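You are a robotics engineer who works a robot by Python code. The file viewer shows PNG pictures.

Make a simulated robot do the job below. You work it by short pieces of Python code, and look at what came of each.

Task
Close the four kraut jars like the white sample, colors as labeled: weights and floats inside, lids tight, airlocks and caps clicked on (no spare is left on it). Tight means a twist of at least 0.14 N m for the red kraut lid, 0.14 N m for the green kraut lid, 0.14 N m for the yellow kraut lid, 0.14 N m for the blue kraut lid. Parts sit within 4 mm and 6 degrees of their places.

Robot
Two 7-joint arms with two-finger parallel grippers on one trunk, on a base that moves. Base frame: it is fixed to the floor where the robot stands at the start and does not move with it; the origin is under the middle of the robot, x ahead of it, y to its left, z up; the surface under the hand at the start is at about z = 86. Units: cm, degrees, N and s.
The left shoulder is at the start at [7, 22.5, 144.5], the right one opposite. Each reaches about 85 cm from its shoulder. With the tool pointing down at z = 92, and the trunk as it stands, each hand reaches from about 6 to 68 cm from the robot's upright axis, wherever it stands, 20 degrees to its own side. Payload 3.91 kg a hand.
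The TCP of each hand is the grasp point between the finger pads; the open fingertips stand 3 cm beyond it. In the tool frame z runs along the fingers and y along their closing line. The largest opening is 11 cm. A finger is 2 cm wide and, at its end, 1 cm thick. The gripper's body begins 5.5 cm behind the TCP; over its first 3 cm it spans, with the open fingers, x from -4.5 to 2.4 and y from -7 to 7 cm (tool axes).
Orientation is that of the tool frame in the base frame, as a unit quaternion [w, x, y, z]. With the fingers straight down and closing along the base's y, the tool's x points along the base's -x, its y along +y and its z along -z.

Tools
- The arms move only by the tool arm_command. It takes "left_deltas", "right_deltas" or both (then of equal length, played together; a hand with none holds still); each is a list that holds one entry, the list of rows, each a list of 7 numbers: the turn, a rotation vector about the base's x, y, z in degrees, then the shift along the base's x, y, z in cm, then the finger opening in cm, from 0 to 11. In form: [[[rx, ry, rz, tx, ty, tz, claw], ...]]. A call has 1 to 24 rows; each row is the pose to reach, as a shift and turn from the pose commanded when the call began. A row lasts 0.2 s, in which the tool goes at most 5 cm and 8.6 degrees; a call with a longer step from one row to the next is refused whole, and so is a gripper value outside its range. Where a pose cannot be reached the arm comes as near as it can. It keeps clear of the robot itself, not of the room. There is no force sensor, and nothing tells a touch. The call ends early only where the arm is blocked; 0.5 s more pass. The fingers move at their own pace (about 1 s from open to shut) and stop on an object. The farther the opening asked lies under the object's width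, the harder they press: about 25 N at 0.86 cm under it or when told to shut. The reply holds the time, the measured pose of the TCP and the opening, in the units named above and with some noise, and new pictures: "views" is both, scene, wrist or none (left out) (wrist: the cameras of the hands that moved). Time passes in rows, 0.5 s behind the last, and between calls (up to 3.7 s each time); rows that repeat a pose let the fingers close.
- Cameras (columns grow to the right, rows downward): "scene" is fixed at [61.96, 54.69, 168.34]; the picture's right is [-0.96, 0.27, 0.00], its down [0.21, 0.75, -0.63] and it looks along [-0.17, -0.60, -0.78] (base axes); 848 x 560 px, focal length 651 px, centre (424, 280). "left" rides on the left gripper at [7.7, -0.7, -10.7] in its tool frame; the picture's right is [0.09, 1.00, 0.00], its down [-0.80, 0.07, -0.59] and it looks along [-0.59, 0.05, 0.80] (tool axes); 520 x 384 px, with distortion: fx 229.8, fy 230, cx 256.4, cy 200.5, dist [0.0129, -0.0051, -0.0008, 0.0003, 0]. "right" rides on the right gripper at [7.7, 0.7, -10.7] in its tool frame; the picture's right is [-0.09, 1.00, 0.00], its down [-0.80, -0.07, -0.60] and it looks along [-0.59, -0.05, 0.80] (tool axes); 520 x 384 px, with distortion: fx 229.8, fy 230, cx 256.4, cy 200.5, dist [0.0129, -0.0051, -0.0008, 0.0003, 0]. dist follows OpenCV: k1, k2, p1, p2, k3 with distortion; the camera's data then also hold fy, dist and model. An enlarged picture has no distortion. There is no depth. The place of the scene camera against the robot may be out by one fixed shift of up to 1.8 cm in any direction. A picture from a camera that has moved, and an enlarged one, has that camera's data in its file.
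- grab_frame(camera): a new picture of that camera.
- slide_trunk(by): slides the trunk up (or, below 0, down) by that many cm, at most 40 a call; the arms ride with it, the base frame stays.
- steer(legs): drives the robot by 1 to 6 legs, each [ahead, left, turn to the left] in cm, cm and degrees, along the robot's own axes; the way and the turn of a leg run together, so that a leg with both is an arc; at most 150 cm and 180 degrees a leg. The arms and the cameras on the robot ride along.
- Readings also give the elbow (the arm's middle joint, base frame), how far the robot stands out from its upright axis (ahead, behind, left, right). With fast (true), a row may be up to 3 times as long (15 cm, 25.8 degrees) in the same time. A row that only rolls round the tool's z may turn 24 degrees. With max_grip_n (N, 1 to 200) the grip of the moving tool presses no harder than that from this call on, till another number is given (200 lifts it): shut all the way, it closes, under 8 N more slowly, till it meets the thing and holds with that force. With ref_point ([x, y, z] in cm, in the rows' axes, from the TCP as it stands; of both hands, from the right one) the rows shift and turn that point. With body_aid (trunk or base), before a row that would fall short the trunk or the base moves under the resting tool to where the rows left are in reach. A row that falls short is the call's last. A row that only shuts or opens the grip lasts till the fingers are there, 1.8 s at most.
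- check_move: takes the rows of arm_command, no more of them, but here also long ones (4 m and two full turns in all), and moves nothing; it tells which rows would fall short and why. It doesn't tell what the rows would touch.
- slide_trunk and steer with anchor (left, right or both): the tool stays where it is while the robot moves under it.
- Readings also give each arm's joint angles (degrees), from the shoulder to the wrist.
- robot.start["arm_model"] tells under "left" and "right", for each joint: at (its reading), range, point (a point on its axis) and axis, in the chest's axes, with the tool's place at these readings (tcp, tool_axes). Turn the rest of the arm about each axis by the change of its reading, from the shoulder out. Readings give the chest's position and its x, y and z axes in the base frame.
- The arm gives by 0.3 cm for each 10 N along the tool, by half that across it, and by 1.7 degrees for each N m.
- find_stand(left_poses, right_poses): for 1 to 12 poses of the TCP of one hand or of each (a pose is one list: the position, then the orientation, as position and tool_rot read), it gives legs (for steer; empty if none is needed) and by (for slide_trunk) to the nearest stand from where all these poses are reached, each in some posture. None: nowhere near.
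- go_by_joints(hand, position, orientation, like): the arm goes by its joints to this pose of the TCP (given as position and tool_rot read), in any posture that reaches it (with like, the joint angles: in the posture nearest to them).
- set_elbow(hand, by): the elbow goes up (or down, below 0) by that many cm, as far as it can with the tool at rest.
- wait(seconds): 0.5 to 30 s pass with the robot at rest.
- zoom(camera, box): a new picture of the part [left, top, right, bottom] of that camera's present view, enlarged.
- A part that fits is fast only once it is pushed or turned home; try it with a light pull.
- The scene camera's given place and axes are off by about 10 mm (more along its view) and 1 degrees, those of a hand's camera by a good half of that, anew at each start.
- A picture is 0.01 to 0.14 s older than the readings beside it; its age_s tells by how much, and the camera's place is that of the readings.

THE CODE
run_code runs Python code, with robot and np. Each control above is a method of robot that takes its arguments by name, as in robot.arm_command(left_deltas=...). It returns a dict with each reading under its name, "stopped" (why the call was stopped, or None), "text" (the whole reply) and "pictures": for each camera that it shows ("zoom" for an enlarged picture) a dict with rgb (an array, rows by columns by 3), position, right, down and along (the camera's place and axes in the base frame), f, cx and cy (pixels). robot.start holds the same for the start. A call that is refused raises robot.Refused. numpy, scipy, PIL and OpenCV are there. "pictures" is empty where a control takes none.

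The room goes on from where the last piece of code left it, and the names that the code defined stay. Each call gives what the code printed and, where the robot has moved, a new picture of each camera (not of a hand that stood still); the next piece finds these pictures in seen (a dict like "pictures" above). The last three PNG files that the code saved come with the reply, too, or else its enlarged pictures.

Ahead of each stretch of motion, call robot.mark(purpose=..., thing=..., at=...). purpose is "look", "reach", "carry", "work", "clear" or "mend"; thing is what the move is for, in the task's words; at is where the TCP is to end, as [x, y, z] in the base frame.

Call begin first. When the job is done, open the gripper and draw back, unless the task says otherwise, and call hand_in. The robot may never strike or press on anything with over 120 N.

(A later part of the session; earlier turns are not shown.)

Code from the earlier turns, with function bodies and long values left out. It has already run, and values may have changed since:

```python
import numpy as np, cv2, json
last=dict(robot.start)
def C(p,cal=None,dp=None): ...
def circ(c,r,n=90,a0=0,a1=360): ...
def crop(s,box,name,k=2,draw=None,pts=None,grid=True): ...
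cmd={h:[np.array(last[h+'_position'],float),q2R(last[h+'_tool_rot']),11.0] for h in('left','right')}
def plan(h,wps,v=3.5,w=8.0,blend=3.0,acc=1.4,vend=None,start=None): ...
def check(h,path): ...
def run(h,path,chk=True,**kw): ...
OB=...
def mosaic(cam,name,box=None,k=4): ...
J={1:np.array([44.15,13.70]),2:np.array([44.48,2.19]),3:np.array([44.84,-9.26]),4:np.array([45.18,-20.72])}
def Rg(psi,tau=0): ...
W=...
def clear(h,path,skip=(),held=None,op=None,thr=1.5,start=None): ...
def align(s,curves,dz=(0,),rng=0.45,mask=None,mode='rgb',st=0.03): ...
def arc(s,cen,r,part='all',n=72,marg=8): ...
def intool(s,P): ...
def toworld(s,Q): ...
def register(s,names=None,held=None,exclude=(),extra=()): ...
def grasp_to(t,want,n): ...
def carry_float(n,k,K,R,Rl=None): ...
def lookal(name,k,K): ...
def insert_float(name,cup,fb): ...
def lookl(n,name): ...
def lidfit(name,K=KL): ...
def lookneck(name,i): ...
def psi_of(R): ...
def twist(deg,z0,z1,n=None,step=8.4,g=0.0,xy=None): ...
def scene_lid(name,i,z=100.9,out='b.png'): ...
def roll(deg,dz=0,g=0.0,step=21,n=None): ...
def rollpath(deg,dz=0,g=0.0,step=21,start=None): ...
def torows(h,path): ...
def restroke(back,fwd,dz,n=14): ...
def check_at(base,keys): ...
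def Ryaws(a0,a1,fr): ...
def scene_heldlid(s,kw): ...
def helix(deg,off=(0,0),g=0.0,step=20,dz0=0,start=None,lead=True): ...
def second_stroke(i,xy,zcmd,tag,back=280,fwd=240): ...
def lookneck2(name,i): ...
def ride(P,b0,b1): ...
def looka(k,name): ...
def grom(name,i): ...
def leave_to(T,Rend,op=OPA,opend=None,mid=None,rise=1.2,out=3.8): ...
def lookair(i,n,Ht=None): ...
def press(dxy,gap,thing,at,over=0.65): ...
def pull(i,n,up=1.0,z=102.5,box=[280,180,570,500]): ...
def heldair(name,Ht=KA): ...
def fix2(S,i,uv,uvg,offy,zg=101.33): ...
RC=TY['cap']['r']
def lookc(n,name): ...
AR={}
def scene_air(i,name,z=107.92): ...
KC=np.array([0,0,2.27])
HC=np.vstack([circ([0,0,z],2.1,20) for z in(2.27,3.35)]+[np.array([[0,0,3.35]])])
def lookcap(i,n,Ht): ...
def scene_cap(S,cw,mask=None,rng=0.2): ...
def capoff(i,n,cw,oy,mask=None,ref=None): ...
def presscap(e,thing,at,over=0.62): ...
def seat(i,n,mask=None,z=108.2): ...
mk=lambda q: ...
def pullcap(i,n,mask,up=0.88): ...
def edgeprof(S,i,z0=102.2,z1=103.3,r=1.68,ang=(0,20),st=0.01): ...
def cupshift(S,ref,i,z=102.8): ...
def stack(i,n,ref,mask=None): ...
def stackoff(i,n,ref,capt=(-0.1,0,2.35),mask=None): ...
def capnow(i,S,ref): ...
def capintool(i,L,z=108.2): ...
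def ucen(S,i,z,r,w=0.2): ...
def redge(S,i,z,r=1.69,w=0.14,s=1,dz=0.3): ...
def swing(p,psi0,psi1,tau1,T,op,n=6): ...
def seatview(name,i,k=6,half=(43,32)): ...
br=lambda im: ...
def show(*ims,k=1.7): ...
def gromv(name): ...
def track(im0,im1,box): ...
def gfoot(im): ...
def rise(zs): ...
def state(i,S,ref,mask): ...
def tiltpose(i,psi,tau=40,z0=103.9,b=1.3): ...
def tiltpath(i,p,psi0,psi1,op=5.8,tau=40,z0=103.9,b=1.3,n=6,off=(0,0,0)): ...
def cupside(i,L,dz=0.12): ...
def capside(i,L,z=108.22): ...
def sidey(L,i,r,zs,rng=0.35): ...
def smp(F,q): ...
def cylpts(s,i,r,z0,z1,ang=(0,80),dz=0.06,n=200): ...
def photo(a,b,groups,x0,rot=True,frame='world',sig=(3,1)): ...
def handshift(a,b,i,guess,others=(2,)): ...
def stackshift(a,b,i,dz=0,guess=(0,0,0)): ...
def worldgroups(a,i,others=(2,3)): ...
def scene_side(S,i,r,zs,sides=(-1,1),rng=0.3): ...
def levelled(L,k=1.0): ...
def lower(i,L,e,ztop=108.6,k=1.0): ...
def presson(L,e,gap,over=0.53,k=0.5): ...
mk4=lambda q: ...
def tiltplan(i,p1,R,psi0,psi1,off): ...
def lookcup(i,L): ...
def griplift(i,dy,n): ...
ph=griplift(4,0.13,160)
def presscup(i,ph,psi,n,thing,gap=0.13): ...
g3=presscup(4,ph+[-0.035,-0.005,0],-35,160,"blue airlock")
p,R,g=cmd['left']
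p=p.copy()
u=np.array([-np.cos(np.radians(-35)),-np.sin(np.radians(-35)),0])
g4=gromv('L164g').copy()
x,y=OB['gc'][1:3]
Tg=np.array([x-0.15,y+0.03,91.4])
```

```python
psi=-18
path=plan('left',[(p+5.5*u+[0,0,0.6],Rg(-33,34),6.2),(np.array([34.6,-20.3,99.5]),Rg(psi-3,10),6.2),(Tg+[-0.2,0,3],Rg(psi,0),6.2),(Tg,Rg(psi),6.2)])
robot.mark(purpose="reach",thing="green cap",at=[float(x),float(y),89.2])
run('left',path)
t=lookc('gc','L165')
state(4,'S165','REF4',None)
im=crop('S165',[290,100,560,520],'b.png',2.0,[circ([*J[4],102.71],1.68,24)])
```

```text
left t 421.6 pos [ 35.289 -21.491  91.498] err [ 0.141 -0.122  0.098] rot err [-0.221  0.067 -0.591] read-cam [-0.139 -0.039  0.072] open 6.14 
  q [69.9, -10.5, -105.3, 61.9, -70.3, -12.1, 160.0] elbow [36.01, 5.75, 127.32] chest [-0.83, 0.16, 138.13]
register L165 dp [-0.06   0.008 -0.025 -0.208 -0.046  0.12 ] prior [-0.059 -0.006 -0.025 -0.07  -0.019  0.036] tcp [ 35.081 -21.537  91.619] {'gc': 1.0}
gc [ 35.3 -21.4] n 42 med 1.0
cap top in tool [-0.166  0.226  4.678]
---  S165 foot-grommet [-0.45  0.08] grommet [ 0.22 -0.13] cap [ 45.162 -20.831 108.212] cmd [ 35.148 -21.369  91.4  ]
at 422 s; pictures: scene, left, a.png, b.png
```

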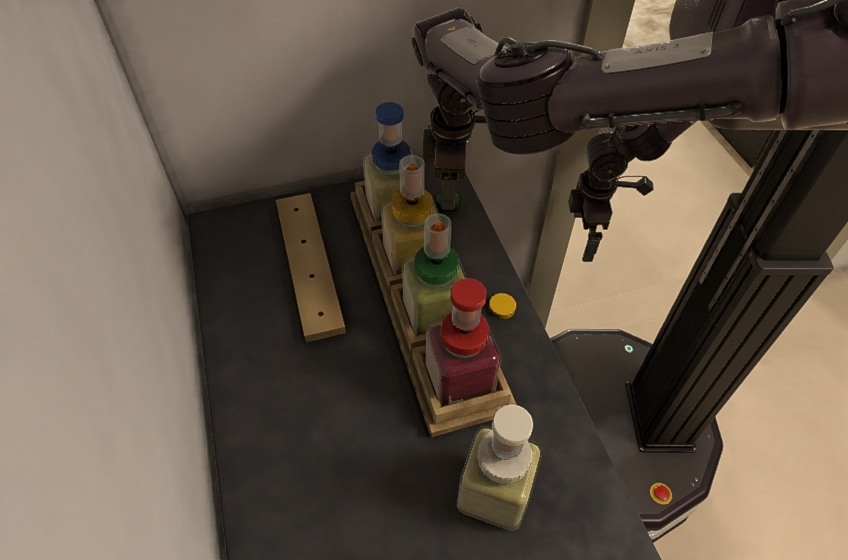

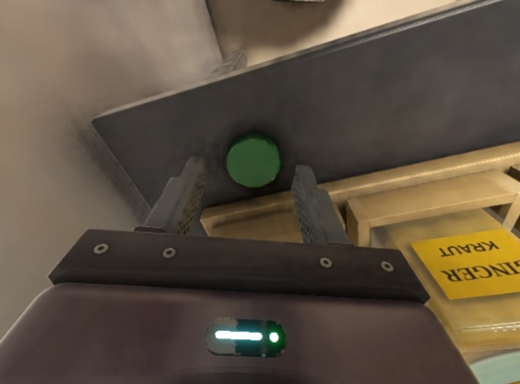

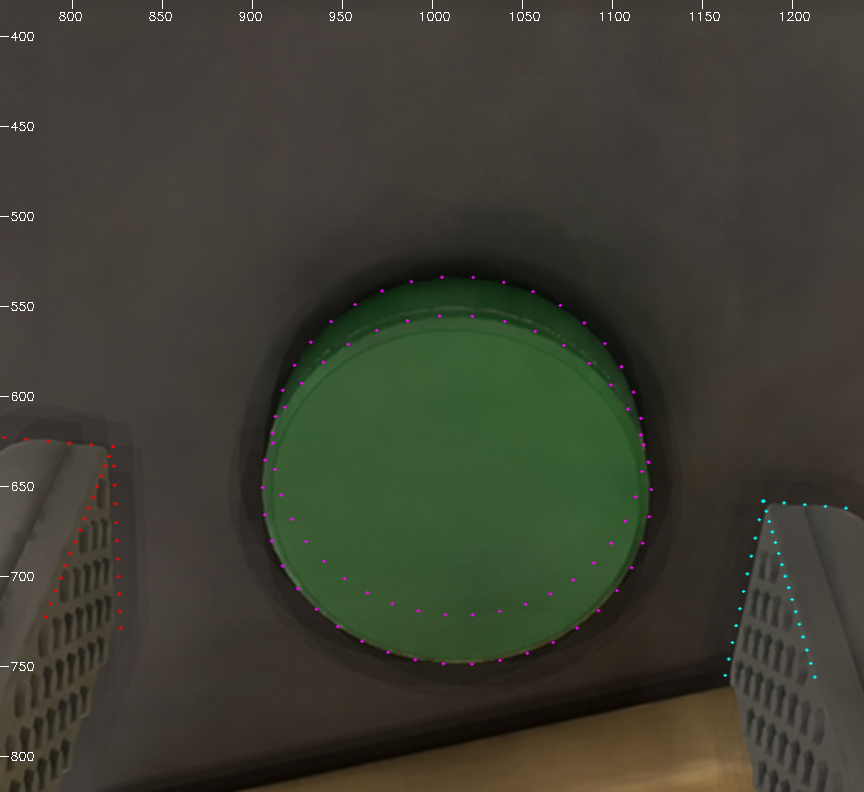

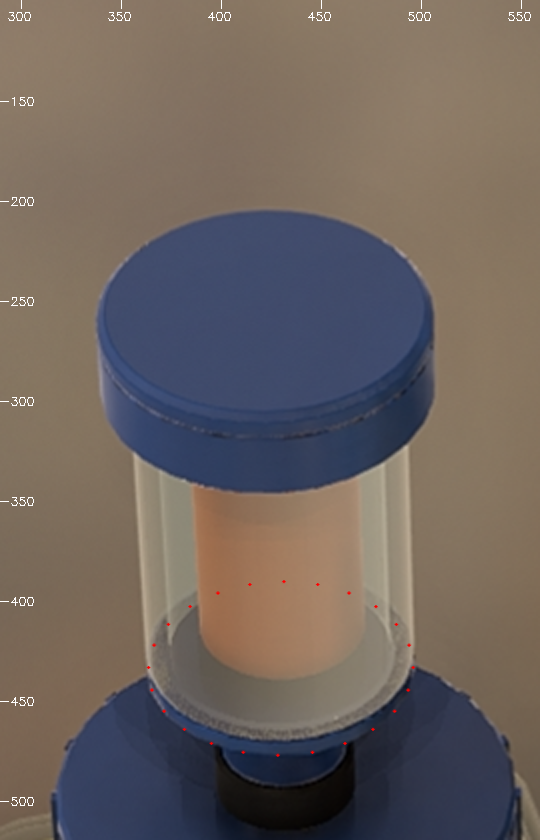

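```python
grasp_to(t,KC,24)
t2=lookc('gc','L166')
W.pop('gc',None)
p,R,g=cmd['left']
H2=np.r_[J[2][0]-0.08,J[2][1]+0.02,111.75]
psi=-58
path=plan('left',[(p+[-0.5,0.3,6],R,0),(np.array([35.0,-14,106]),Rg(-28),0),(np.array([38.5,-4,113.2]),Rg(-45),0),(H2+[-1.5,-1.0,1.3],Rg(psi),0),(H2,Rg(psi),0)],v=4.2)
print(psi,check('left',path));clear('left',path,held=HC,op=4.0,thr=2.5,skip=('table',))
for m in(None,mk4):
    c2,v,Pc=scene_cap('S165',np.r_[J[4],108.28],m,rng=0.3);o=C('S165')['position'];dr=c2-o;print('seated blue cap',o+dr*(J[4][1]-o[1])/dr[1])
print(scene_side('S165',4,1.68,np.linspace(104,106,12),rng=0.12),scene_side('S165',4,RC,np.linspace(107.3,107.9,8),rng=0.15),scene_side('REF4',4,1.68,np.linspace(105,107,12),rng=0.12))
```

```text
left t 423.7 pos [ 35.35  -21.425  89.165] err [-0.026 -0.219  0.173] rot err [-0.126  0.22  -0.605] read-cam [0.05  0.205 0.085] open 3.98 
  q [67.4, -11.6, -106.9, 57.7, -67.9, -12.2, 157.2] elbow [35.18, 5.39, 126.25] chest [-0.83, 0.16, 138.13]
register L166 dp [-0.046 -0.021  0.038 -0.051  0.037  0.095] prior [-0.041 -0.035  0.038  0.025  0.102  0.042] tcp [ 35.299 -21.388  89.26 ] {'gc': 1.4}
gc [ 35.3  -21.41] n 42 med 1.42
cap top in tool [-0.012 -0.007  2.32 ]
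-58 every row is in reach
clearance 12 rows {'air2': (0.4, 'held', 11), 'jar4': (0.98, 'box', 0), 'neck4': (1.81, 'box', 0), 'cap4': (1.98, 'wrist', 0), 'rack': (1.99, 'fing', 0), 'air4': (2.44, 'wrist', 0)}
seated blue cap [ 45.162 -20.831 108.212]
seated blue cap [ 45.172 -20.831 108.212]
([0.028, -0.012], array([ 0.978, -0.21 ,  0.   ])) ([-0.042, 0.034], array([ 0.978, -0.21 ,  0.   ])) ([0.028, -0.012], array([ 0.978, -0.21 ,  0.   ]))
at 424 s; pictures: scene, left, a.png
```

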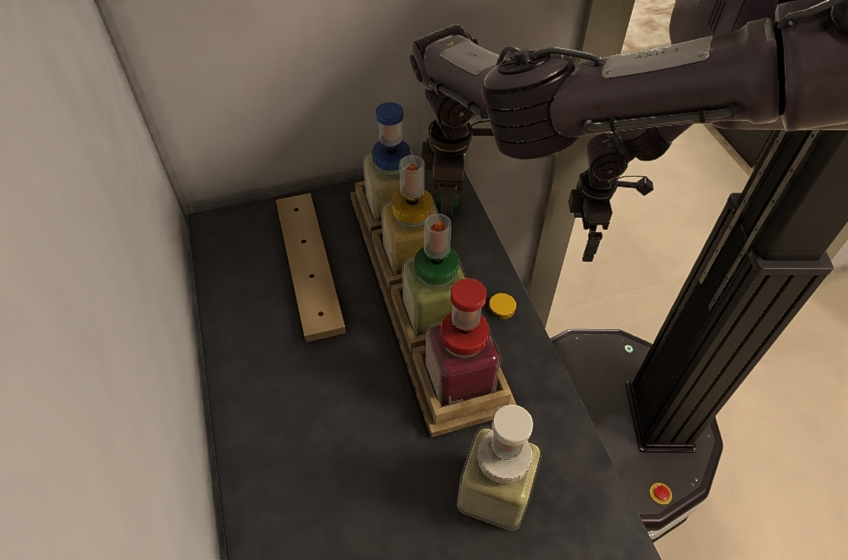

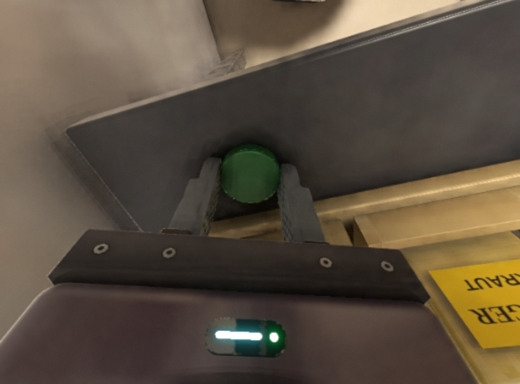

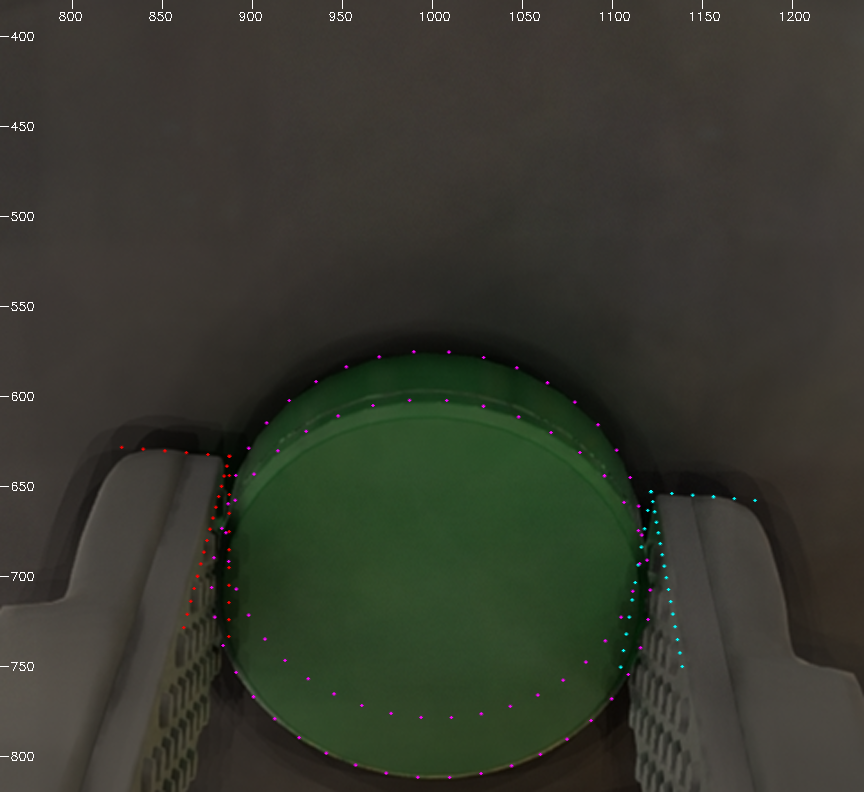

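```python
robot.mark(purpose="carry",thing="green cap",at=[float(v) for v in H2])
run('left',path)
cw,G,oy=lookcap(2,167,t2);levelled('L167')
```

```text
left t 427.2 pos [ 44.552   2.201 112.031] err [ 0.139 -0.031  0.281] rot err [-0.135  0.679 -0.366] read-cam [-0.202  0.059  0.039] open 3.98 
  q [114.0, 35.5, -118.3, 112.8, -69.8, 13.2, 122.0] elbow [39.03, 29.0, 146.99] chest [-0.85, 0.37, 138.16]
register L167 dp [ 0.018  0.034  0.022 -0.135  0.047 -0.031] prior [ 0.006  0.023  0.028 -0.101  0.03   0.02 ] tcp [ 44.417   2.248 112.   ] {'yc': 0.7}
cap top [ 44.396   2.198 109.68 ] 5.66 tool [-0.042 -0.017  2.32 ]  cup [ 44.475   2.191 107.87 ] 4.46 off along tool y -0.06310953811285183
lean [ 0.116 -0.713  0.   ]
at 427 s; pictures: scene, left, a.png, b.png
```

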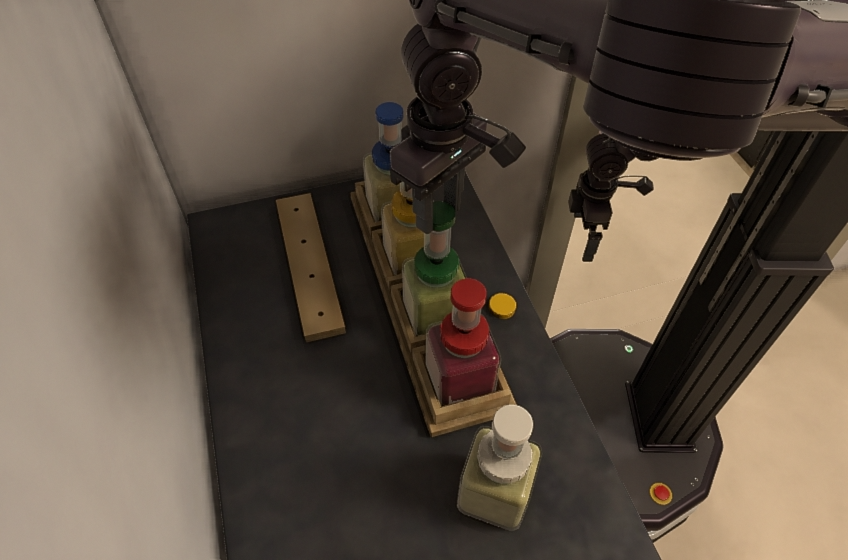

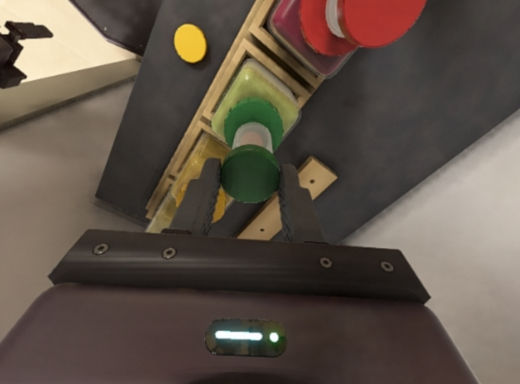

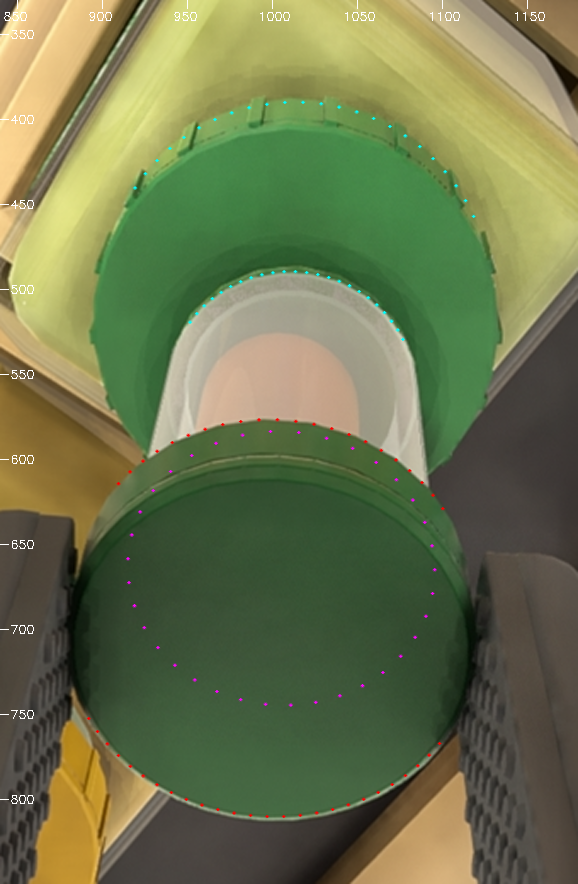

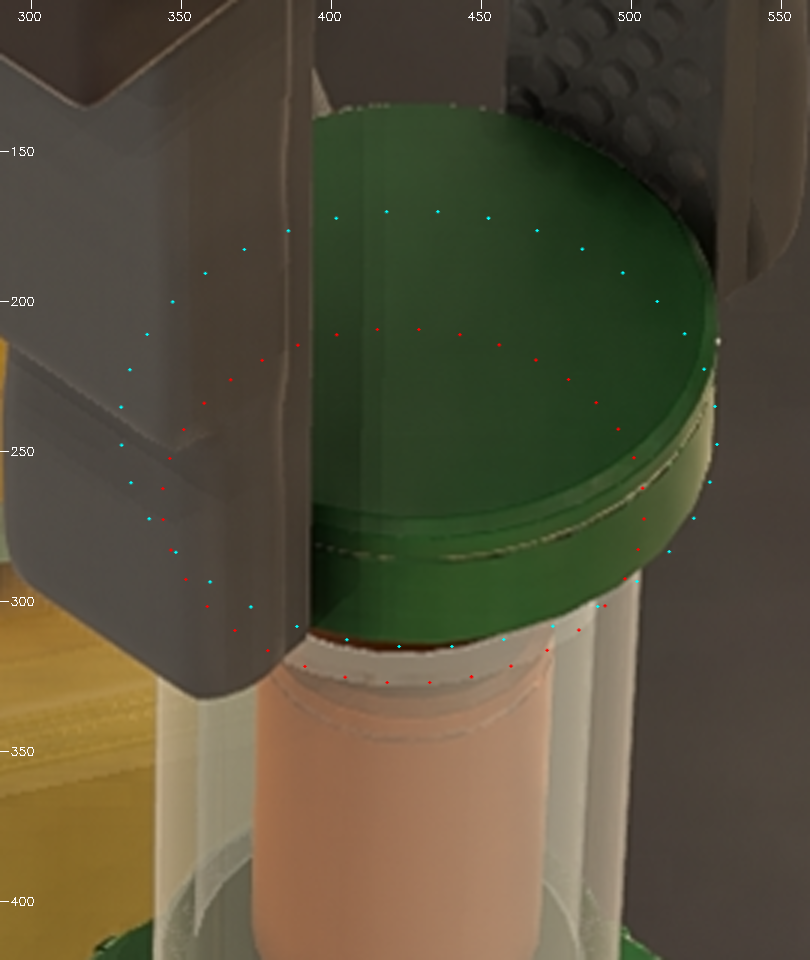

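```python
mk2=lambda q:(q[:,0]>402)
e=capoff(2,167,cw,oy,mk2,ref=AR[2]+[0.035,0,0])
assert np.abs(e[:2]).max()<0.25
robot.mark(purpose="carry",thing="green cap",at=[float(J[2][0]),float(J[2][1]),110.5])
run('left',lower(2,'L167',e,ztop=108.6,k=0.65))
cw,G,oy=lookcap(2,168,t2)
e=capoff(2,168,cw,oy,mk2,ref=AR[2]+[0.035,0,0]);levelled('L168')
sidey('L168',2,1.68,np.linspace(103.6,105.2,12))
state(2,'S168','REF2',mk2);print(AR[2])
```

```text
cap top - rim centre [-0.091  0.027  1.928] 3.64
lean [ 0.116 -0.713  0.   ]
left t 428.2 pos [ 44.608   2.209 110.652] err [0.128 0.008 0.1  ] rot err [-0.198  0.607 -0.406] read-cam [-0.028  0.101  0.098] open 3.98 
  q [112.4, 35.3, -118.9, 112.4, -68.6, 11.1, 121.9] elbow [39.16, 29.13, 146.77] chest [-0.84, 0.37, 138.16]
register L168 dp [-0.132  0.124  0.057 -0.075  0.024  0.031] prior [-0.11   0.09   0.048 -0.014  0.05   0.049] tcp [ 44.533   2.233 110.683] {'yc': 0.5}
cap top [ 44.536   2.173 108.362] 5.33 tool [-0.05  -0.014  2.32 ]  cup [ 44.477   2.192 107.87 ] 4.12 off along tool y 0.03980197908469436
cap top - rim centre [ 0.053 -0.01   0.7  ] 4.1
lean [ 0.256 -0.267  0.   ]
L168 edges [ 0.    -0.045] tool y -0.028
---  S168 foot-grommet [0.83 0.16] grommet [-0.47 -0.1 ] cap [ 44.572   2.211 108.572] cmd [ 44.48    2.201 110.552]
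[ 44.483   2.211 107.865]
at 428 s; pictures: scene, left, a.png, b.png
```

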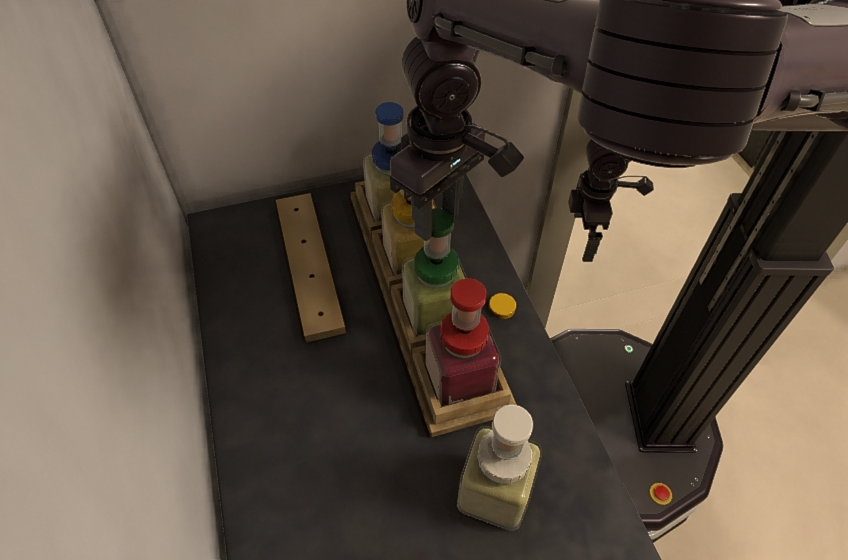

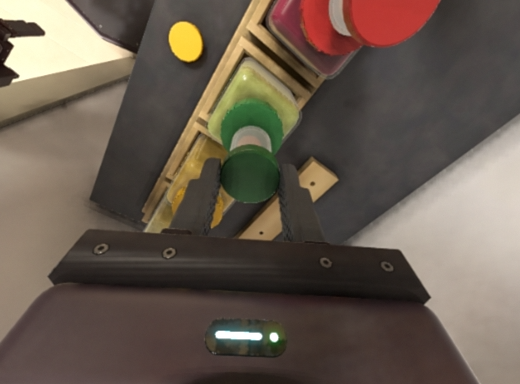

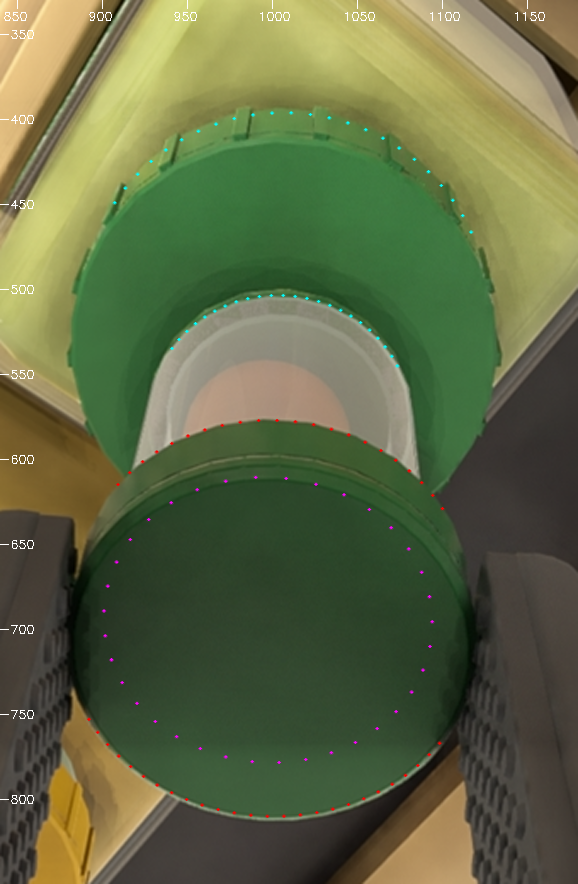

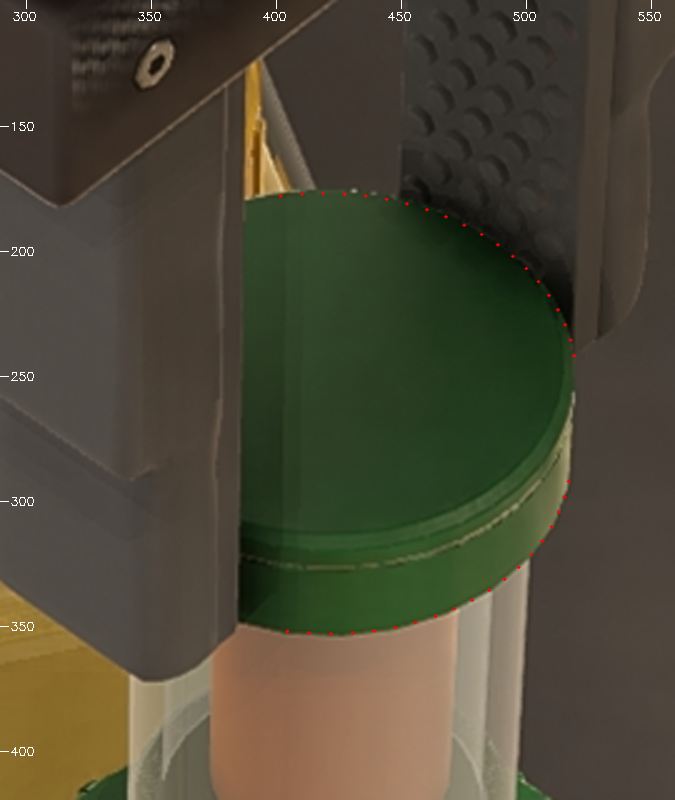

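```python
robot.mark(purpose="work",thing="green cap",at=[float(J[2][0]),float(J[2][1]),110.3])
p,R,g=cmd['left'];Q=levelled('L168',0.5);c=R.apply([0,0,2.9]);b=p+c-Q.apply(c)+[-0.05,0.01,0];R2=Q*R;pn=b-[0,0,0.35]
run('left',[(b-[0,0,0.15],R2,0),(pn,R2,0),(pn-[0,0,0.27],R2,0)])
state(2,'S169','REF2',mk2)
def handoff(i,L,t2):
    mosaic('left',L);register(L);a=sidey(L,i,1.68,np.linspace(103.3,104.6,12));w=toworld(L,t2)
    d,v,P=align(L,[arc(L,w-[0,0,0.1],RC,(115,180)),arc(L,w-[0,0,1.06],RC,(0,55))],rng=0.2);print('cap in tool',intool(L,w+d));levelled(L)
handoff(2,'L169',t2)
im=crop('S169',[290,100,560,520],'b.png',2.0,[circ([*J[2],102.71],1.68,24)])
```

```text
lean [ 0.256 -0.267  0.   ]
left t 428.9 pos [ 44.563   2.14  110.485] err [ 0.14  -0.064  0.553] rot err [ 0.112  0.616 -0.293] read-cam [-0.023 -0.07  -0.105] open 3.98 
  q [112.0, 34.7, -119.0, 112.1, -68.8, 10.8, 122.1] elbow [39.26, 28.29, 146.42] chest [-0.75, 0.33, 138.0]
---  S169 foot-grommet [0.53 0.03] grommet [-0.6  -0.18] cap [ 44.557   2.211 108.363] cmd [ 44.424   2.204 109.932]
register L169 dp [-0.079  0.058 -0.057 -0.105 -0.033 -0.075] prior [-0.079  0.013 -0.057 -0.012 -0.035 -0.052] tcp [ 44.458   2.107 110.409] {'yc': 0.4}
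L169 edges [-0.055 -0.08 ] tool y 0.01
cap in tool [-0.043 -0.008  2.32 ]
lean [-0.235 -0.075 -0.   ]
at 429 s; pictures: scene, b.png
```

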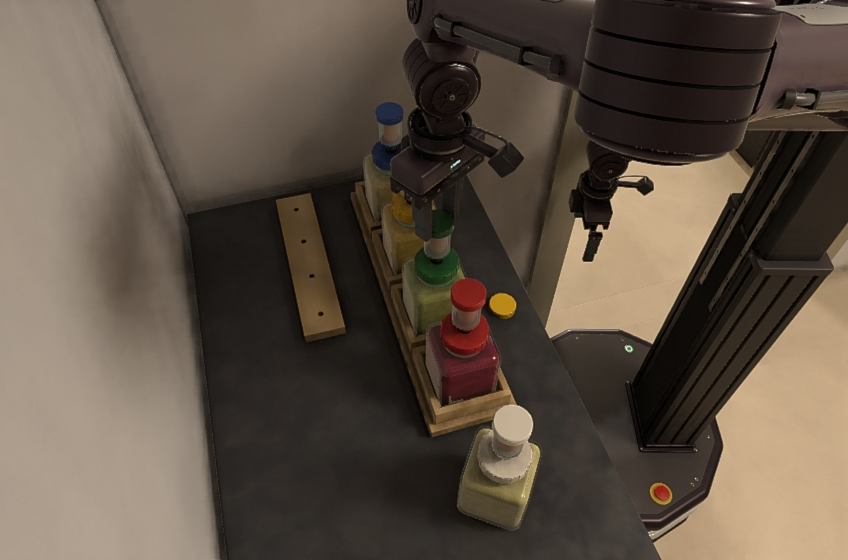

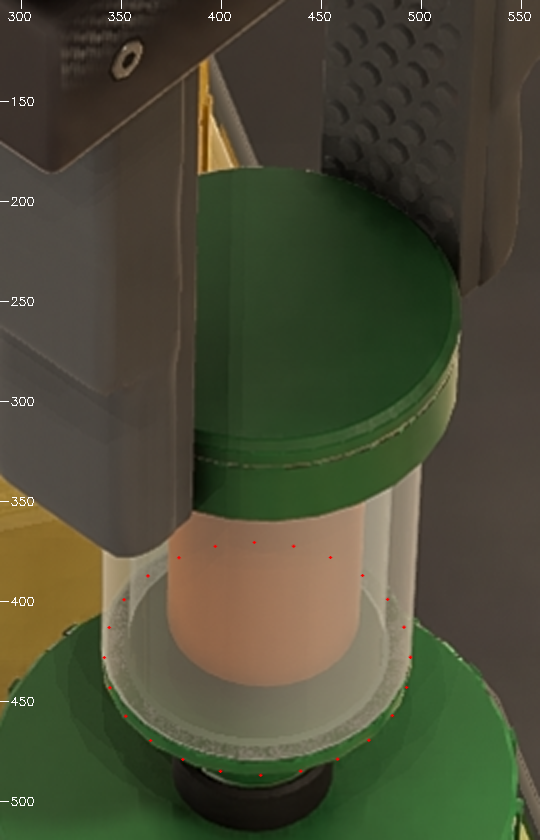

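```python
p,R,g=cmd['left'];p=p.copy()
run('left',[(p+[-0.012,0.04,-0.14],R,0)])
state(2,'S170','REF2',mk2);handoff(2,'L170',t2)
im=crop('S170',[290,100,560,520],'b.png',2.0,[circ([*J[2],102.71],1.68,24)])
```

```text
left t 429.6 pos [ 44.467   2.124 110.391] err [ 0.055 -0.121  0.6  ] rot err [ 0.04   0.382 -0.205] read-cam [-0.027  0.096 -0.011] open 3.98 
  q [111.8, 34.7, -119.0, 112.4, -68.7, 10.3, 122.4] elbow [39.49, 28.71, 146.74] chest [-0.75, 0.33, 137.99]
---  S170 foot-grommet [ 1.8  -0.13] grommet [-0.42 -0.24] cap [ 44.49    2.211 108.235] cmd [ 44.412   2.244 109.792]
register L170 dp [-0.021  0.01  -0.015 -0.087  0.021 -0.034] prior [ 0.002 -0.026 -0.024 -0.013  0.048 -0.006] tcp [ 44.38    2.144 110.357] {'yc': 0.6}
L170 edges [-0.065 -0.105] tool y 0.014
cap in tool [-0.045 -0.003  2.32 ]
lean [-0.221  0.206  0.   ]
at 430 s; pictures: scene, b.png
```

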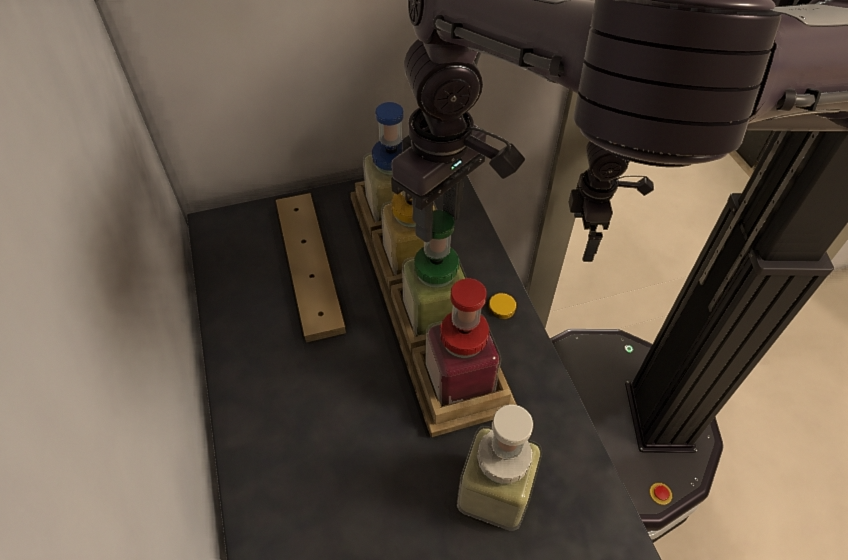

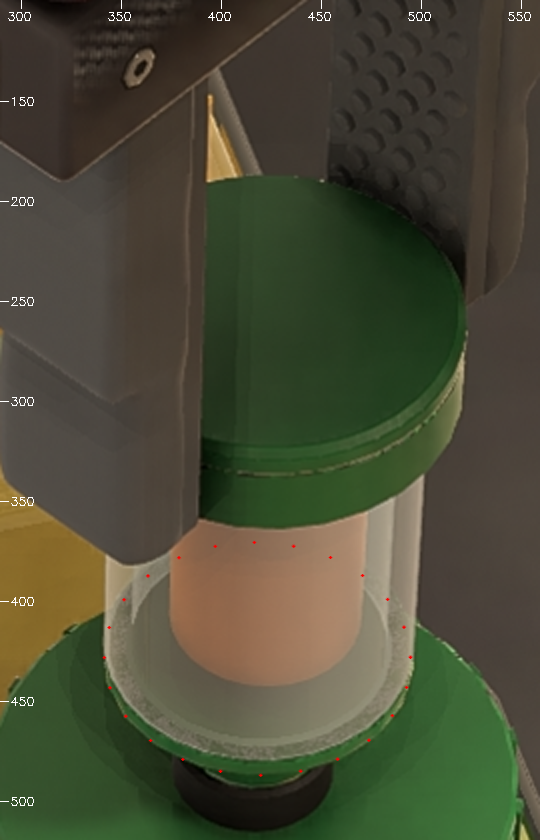

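```python
p,R,g=cmd['left'];p=p.copy()
robot.mark(purpose="work",thing="green cap",at=[float(v) for v in p+[0,0,0.75]])
run('left',[(p+[0,0,0.28],R,0)]*4+[(p+[0,0,z],R,0) for z in(0.45,0.62,0.78)],max_grip_n=1)
state(2,'S171','REF2',mk2)
im=crop('S171',[290,100,560,520],'b.png',2.0,[circ([*J[2],102.71],1.68,24)])
```

```text
left t 431.4 pos [ 44.349   2.097 110.706] err [-0.063 -0.148  0.134] rot err [-0.022  0.653 -0.272] read-cam [ 0.181  0.133 -0.066] open 4.07 
  q [112.2, 35.0, -118.6, 112.6, -69.2, 10.8, 122.3] elbow [39.35, 28.61, 146.89] chest [-0.65, 0.32, 138.02]
---  S171 foot-grommet [  1.6  -10.44] grommet [-0.3  -0.08] cap [ 44.488   2.211 108.555] cmd [ 44.412   2.244 110.572]
at 431 s; pictures: scene, left, b.png
```

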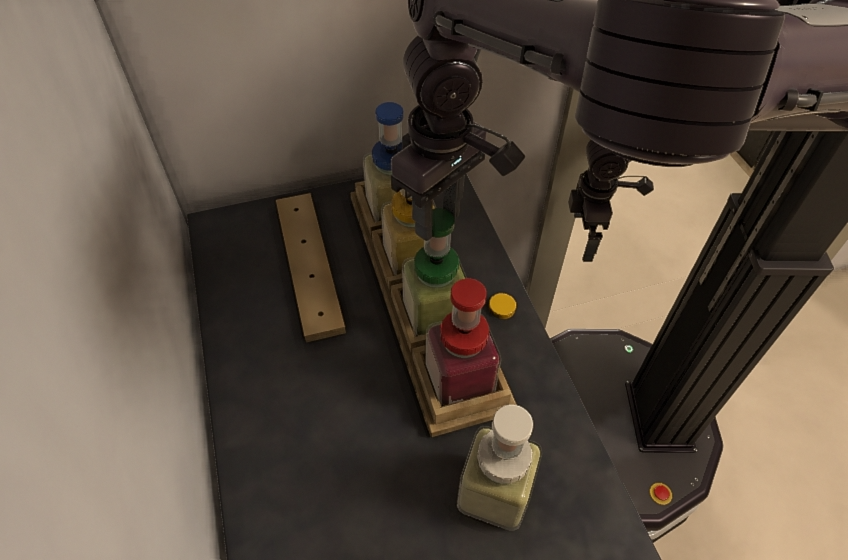

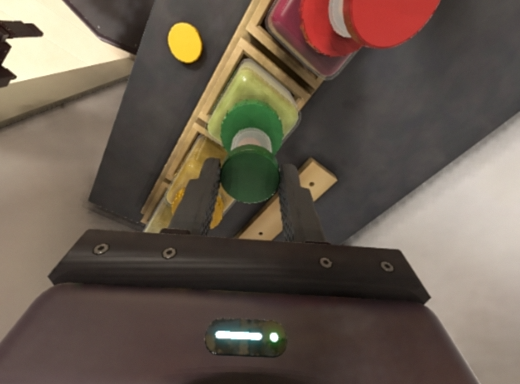

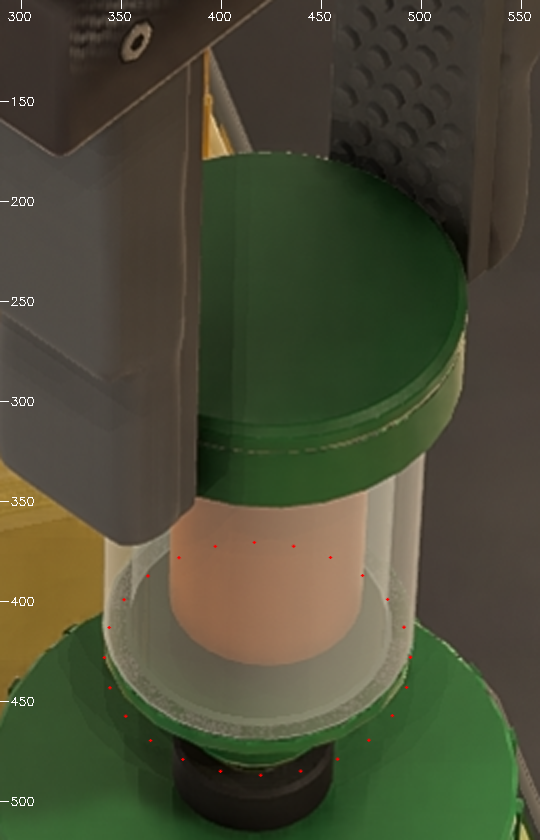

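```python
W['cap2']=('c',J[2],2.07,107.15,108.45)
p,R,g=cmd['left'];p1=p-[0,0,0.17]
psi=-33;path=tiltplan(2,p1,R,-58,psi,(-0.06,0.1,-0.1))
print(check('left',[(p1,R,5.8)]+path)[:300]);clear('left',path,start=[p1,R,5.8],thr=2.5)
assert 'every row' in check('left',[(p1,R,5.8)]+path)
robot.mark(purpose="mend",thing="green airlock",at=[float(v) for v in path[-1][0]])
run('left',[(p1,R,0),(p1,R,5.8)],chk=False,max_grip_n=26);assert last['left_opening']>5.5
run('left',path)
ya,yb=lookcup(2,'L172')
```

```text
every row is in reach
clearance 8 rows {'cap2': (0.79, 'tip', 1), 'neck2': (1.05, 'tip', 7), 'air2': (1.14, 'fing', 7), 'cap1': (1.87, 'rail', 6), 'grom2': (2.01, 'tip', 7), 'air1': (2.3, 'rail', 6)}
left t 432.5 pos [ 44.407   2.235 110.485] err [-0.005 -0.009  0.083] rot err [ 0.028  0.604 -0.283] read-cam [0.093 0.005 0.105] open 5.79 
  q [112.1, 35.0, -118.7, 112.5, -69.1, 10.7, 122.3] elbow [39.36, 28.61, 146.56] chest [-0.65, 0.32, 138.02]
left t 435.1 pos [ 43.741   2.717 104.955] err [ 0.009 -0.049  0.159] rot err [ 0.077  0.434 -0.747] read-cam [0.109 0.183 0.075] open 5.79 
  q [92.7, 60.3, -124.8, 132.7, -27.1, -46.0, 118.0] elbow [34.56, 40.15, 137.59] chest [-0.67, 0.35, 138.0]
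register L172 dp [ 0.022 -0.014  0.053  0.054  0.092  0.037] prior [ 0.022 -0.014  0.053  0.054  0.092  0.037] tcp [ 43.796   2.808 104.993] {}
cup axis [ 44.675   2.147 102.81 ] 3.62 in tool [-0.15  -0.06   1.542]
L172 edges [-0.205  0.08 ] tool y -0.17
L172 edges [0.05 0.07] tool y -0.04
at 435 s; pictures: scene, left, a.png
```

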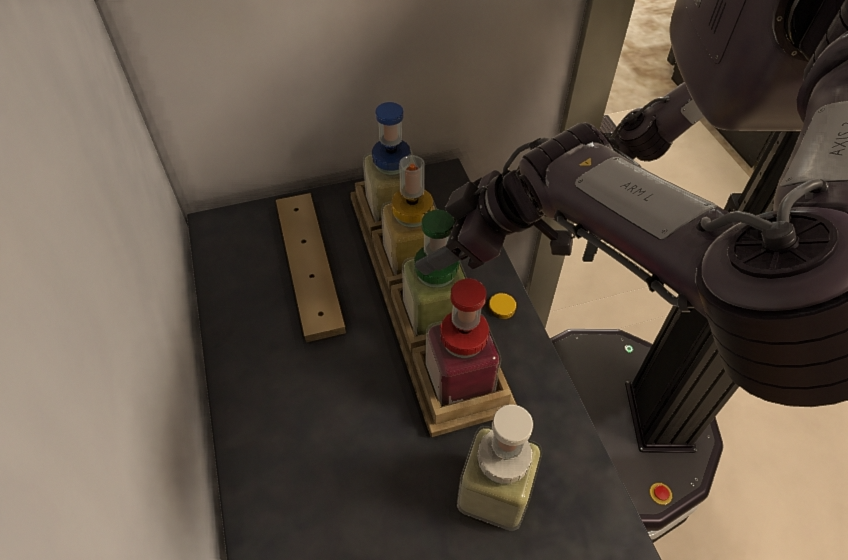

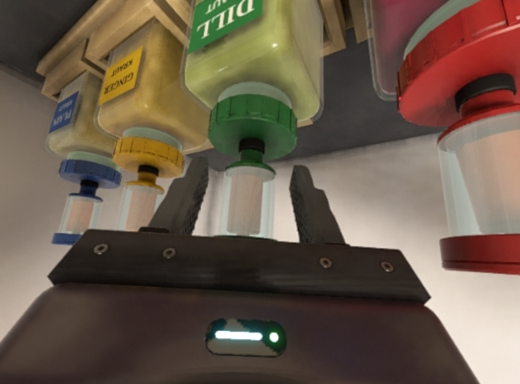

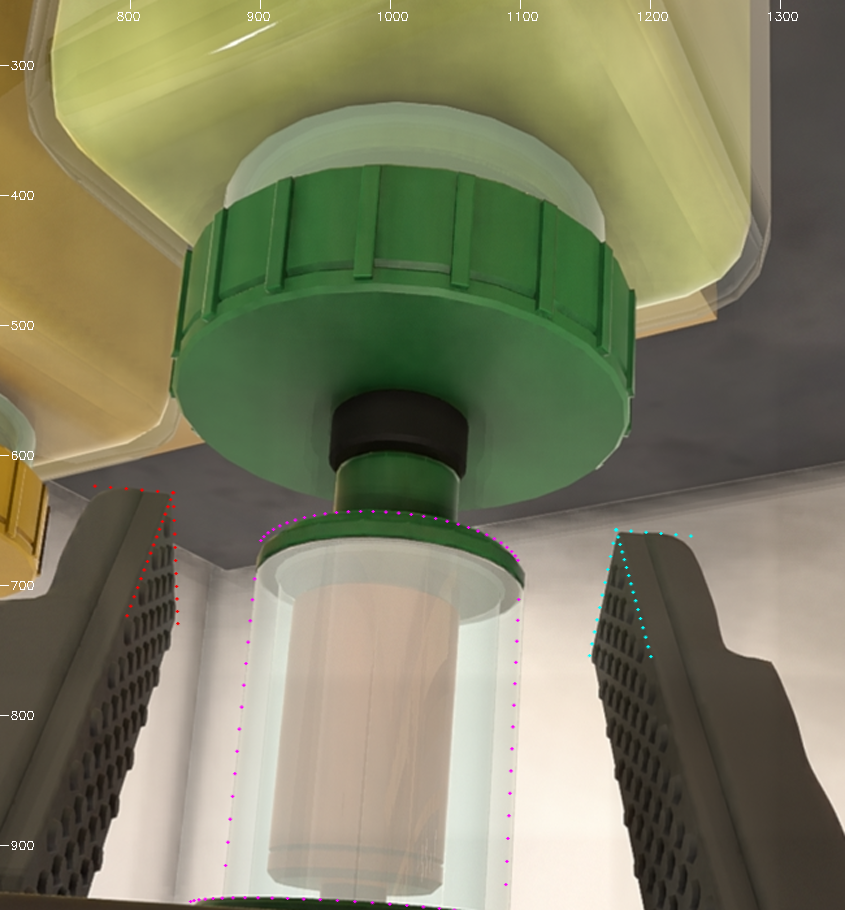

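```python
def griplift(i,dy,n):
    p,R,g=cmd['left'];ph=p+R.apply([0,dy,0])
    run('left',([(ph,R,4.6)] if abs(dy)>0.02 else [])+[(ph,R,0)],max_grip_n=26)
    mosaic('left','L%d'%n);register('L%d'%n);g0=gromv('L%dg'%n).copy()
    run('left',[(ph+[0,0,z],R,0) for z in(0.6,1.5,2.0,1.4,0.8)])
    L='L%d'%(n+1);mosaic('left',L);register(L);sidey(L,i,0.9,np.linspace(100.85,101.25,5));sidey(L,i,1.68,np.linspace(104.2,105.6,10),rng=0.15)
    print('hand',handshift('L%d'%n,L,i,[0,0,0.8],others=()))
    g1=gromv(L+'g').copy();show(g0,g1);return ph
ph=griplift(2,0.0,173)
```

```text
left t 436.3 pos [ 43.711   2.693 104.841] err [-0.021 -0.073  0.045] rot err [-0.068  0.073 -0.669] read-cam [-0.121  0.017  0.099] open 3.29 
  q [92.3, 60.4, -125.1, 132.9, -25.8, -46.7, 117.0] elbow [34.39, 39.93, 137.44] chest [-0.67, 0.36, 138.0]
register L173 dp [-0.047 -0.    -0.089 -0.061  0.008  0.049] prior [-0.047 -0.    -0.089 -0.061  0.008  0.049] tcp [ 43.651   2.702 104.891] {}
left t 437.6 pos [ 43.795   2.78  105.587] err [ 0.063  0.013 -0.009] rot err [-0.057  0.138 -0.692] read-cam [-0.025 -0.05   0.213] open 3.29 
  q [92.7, 61.1, -123.2, 133.7, -29.1, -46.1, 118.9] elbow [34.35, 40.62, 137.54] chest [-0.66, 0.37, 138.0]
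register L174 dp [-0.053 -0.033 -0.078 -0.012 -0.025  0.106] prior [-0.053 -0.033 -0.078 -0.012 -0.025  0.106] tcp [ 43.782   2.755 105.694] {}
L174 edges [-0.02   0.005] tool y -0.053
L174 edges [0.045 0.055] tool y -0.005
hand (array([ 0.021,  0.062,  0.85 ,  0.046, -0.204,  0.25 ]), 0.259)
at 438 s; pictures: scene, left, a.png
```

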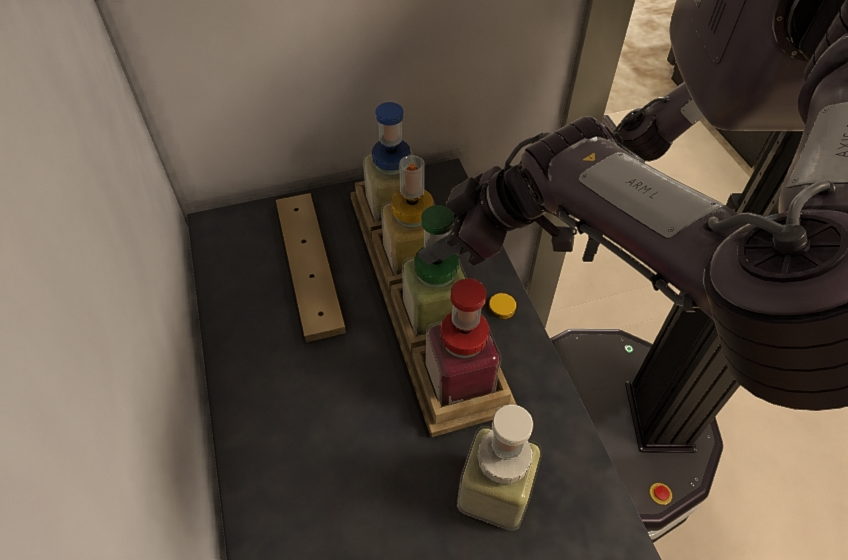

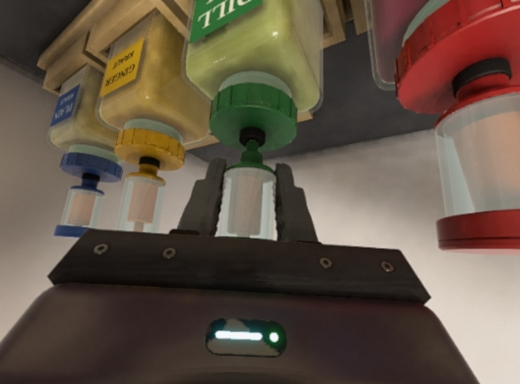

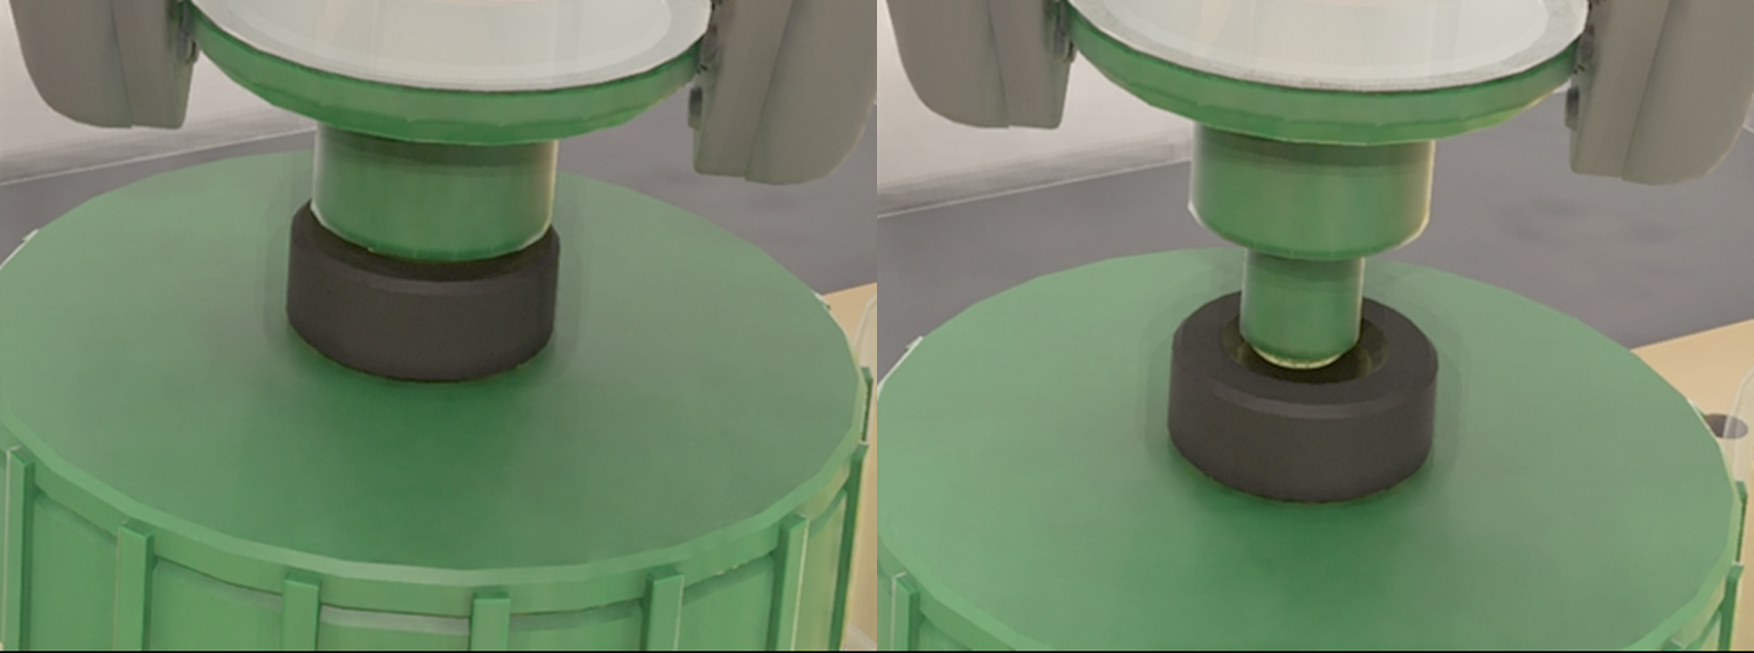

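```python
R=cmd['left'][1]
g3=presscup(2,ph+R.apply([0,-0.02,0]),-33,173,"green airlock",gap=0.17)
```

```text
left t 439.2 pos [ 43.738   2.634 104.795] err [ 0.017 -0.116  0.199] rot err [-0.163  0.004 -0.64 ] read-cam [-0.028  0.036  0.035] open 3.29 
  q [90.9, 61.0, -123.9, 132.7, -25.5, -46.8, 115.9] elbow [34.3, 40.15, 137.11] chest [-0.87, 0.38, 138.05]
hand (array([-0.003,  0.03 , -0.111, -0.175, -0.256, -0.037]), 0.111)
left t 440.8 pos [ 43.752   2.693 104.852] err [ 0.09  -0.094 -0.043] rot err [ 0.043  0.26  -0.652] read-cam [-0.022  0.127  0.048] open 3.35 
  q [90.9, 61.0, -123.4, 132.8, -26.8, -46.5, 116.8] elbow [34.3, 40.15, 137.11] chest [-0.84, 0.32, 138.0]
hand (array([ 0.024,  0.017, -0.057,  0.354,  0.262,  0.022]), 0.104) cmd [-0.059  0.038  0.1  ]
at 441 s; pictures: scene, left, a.png
```

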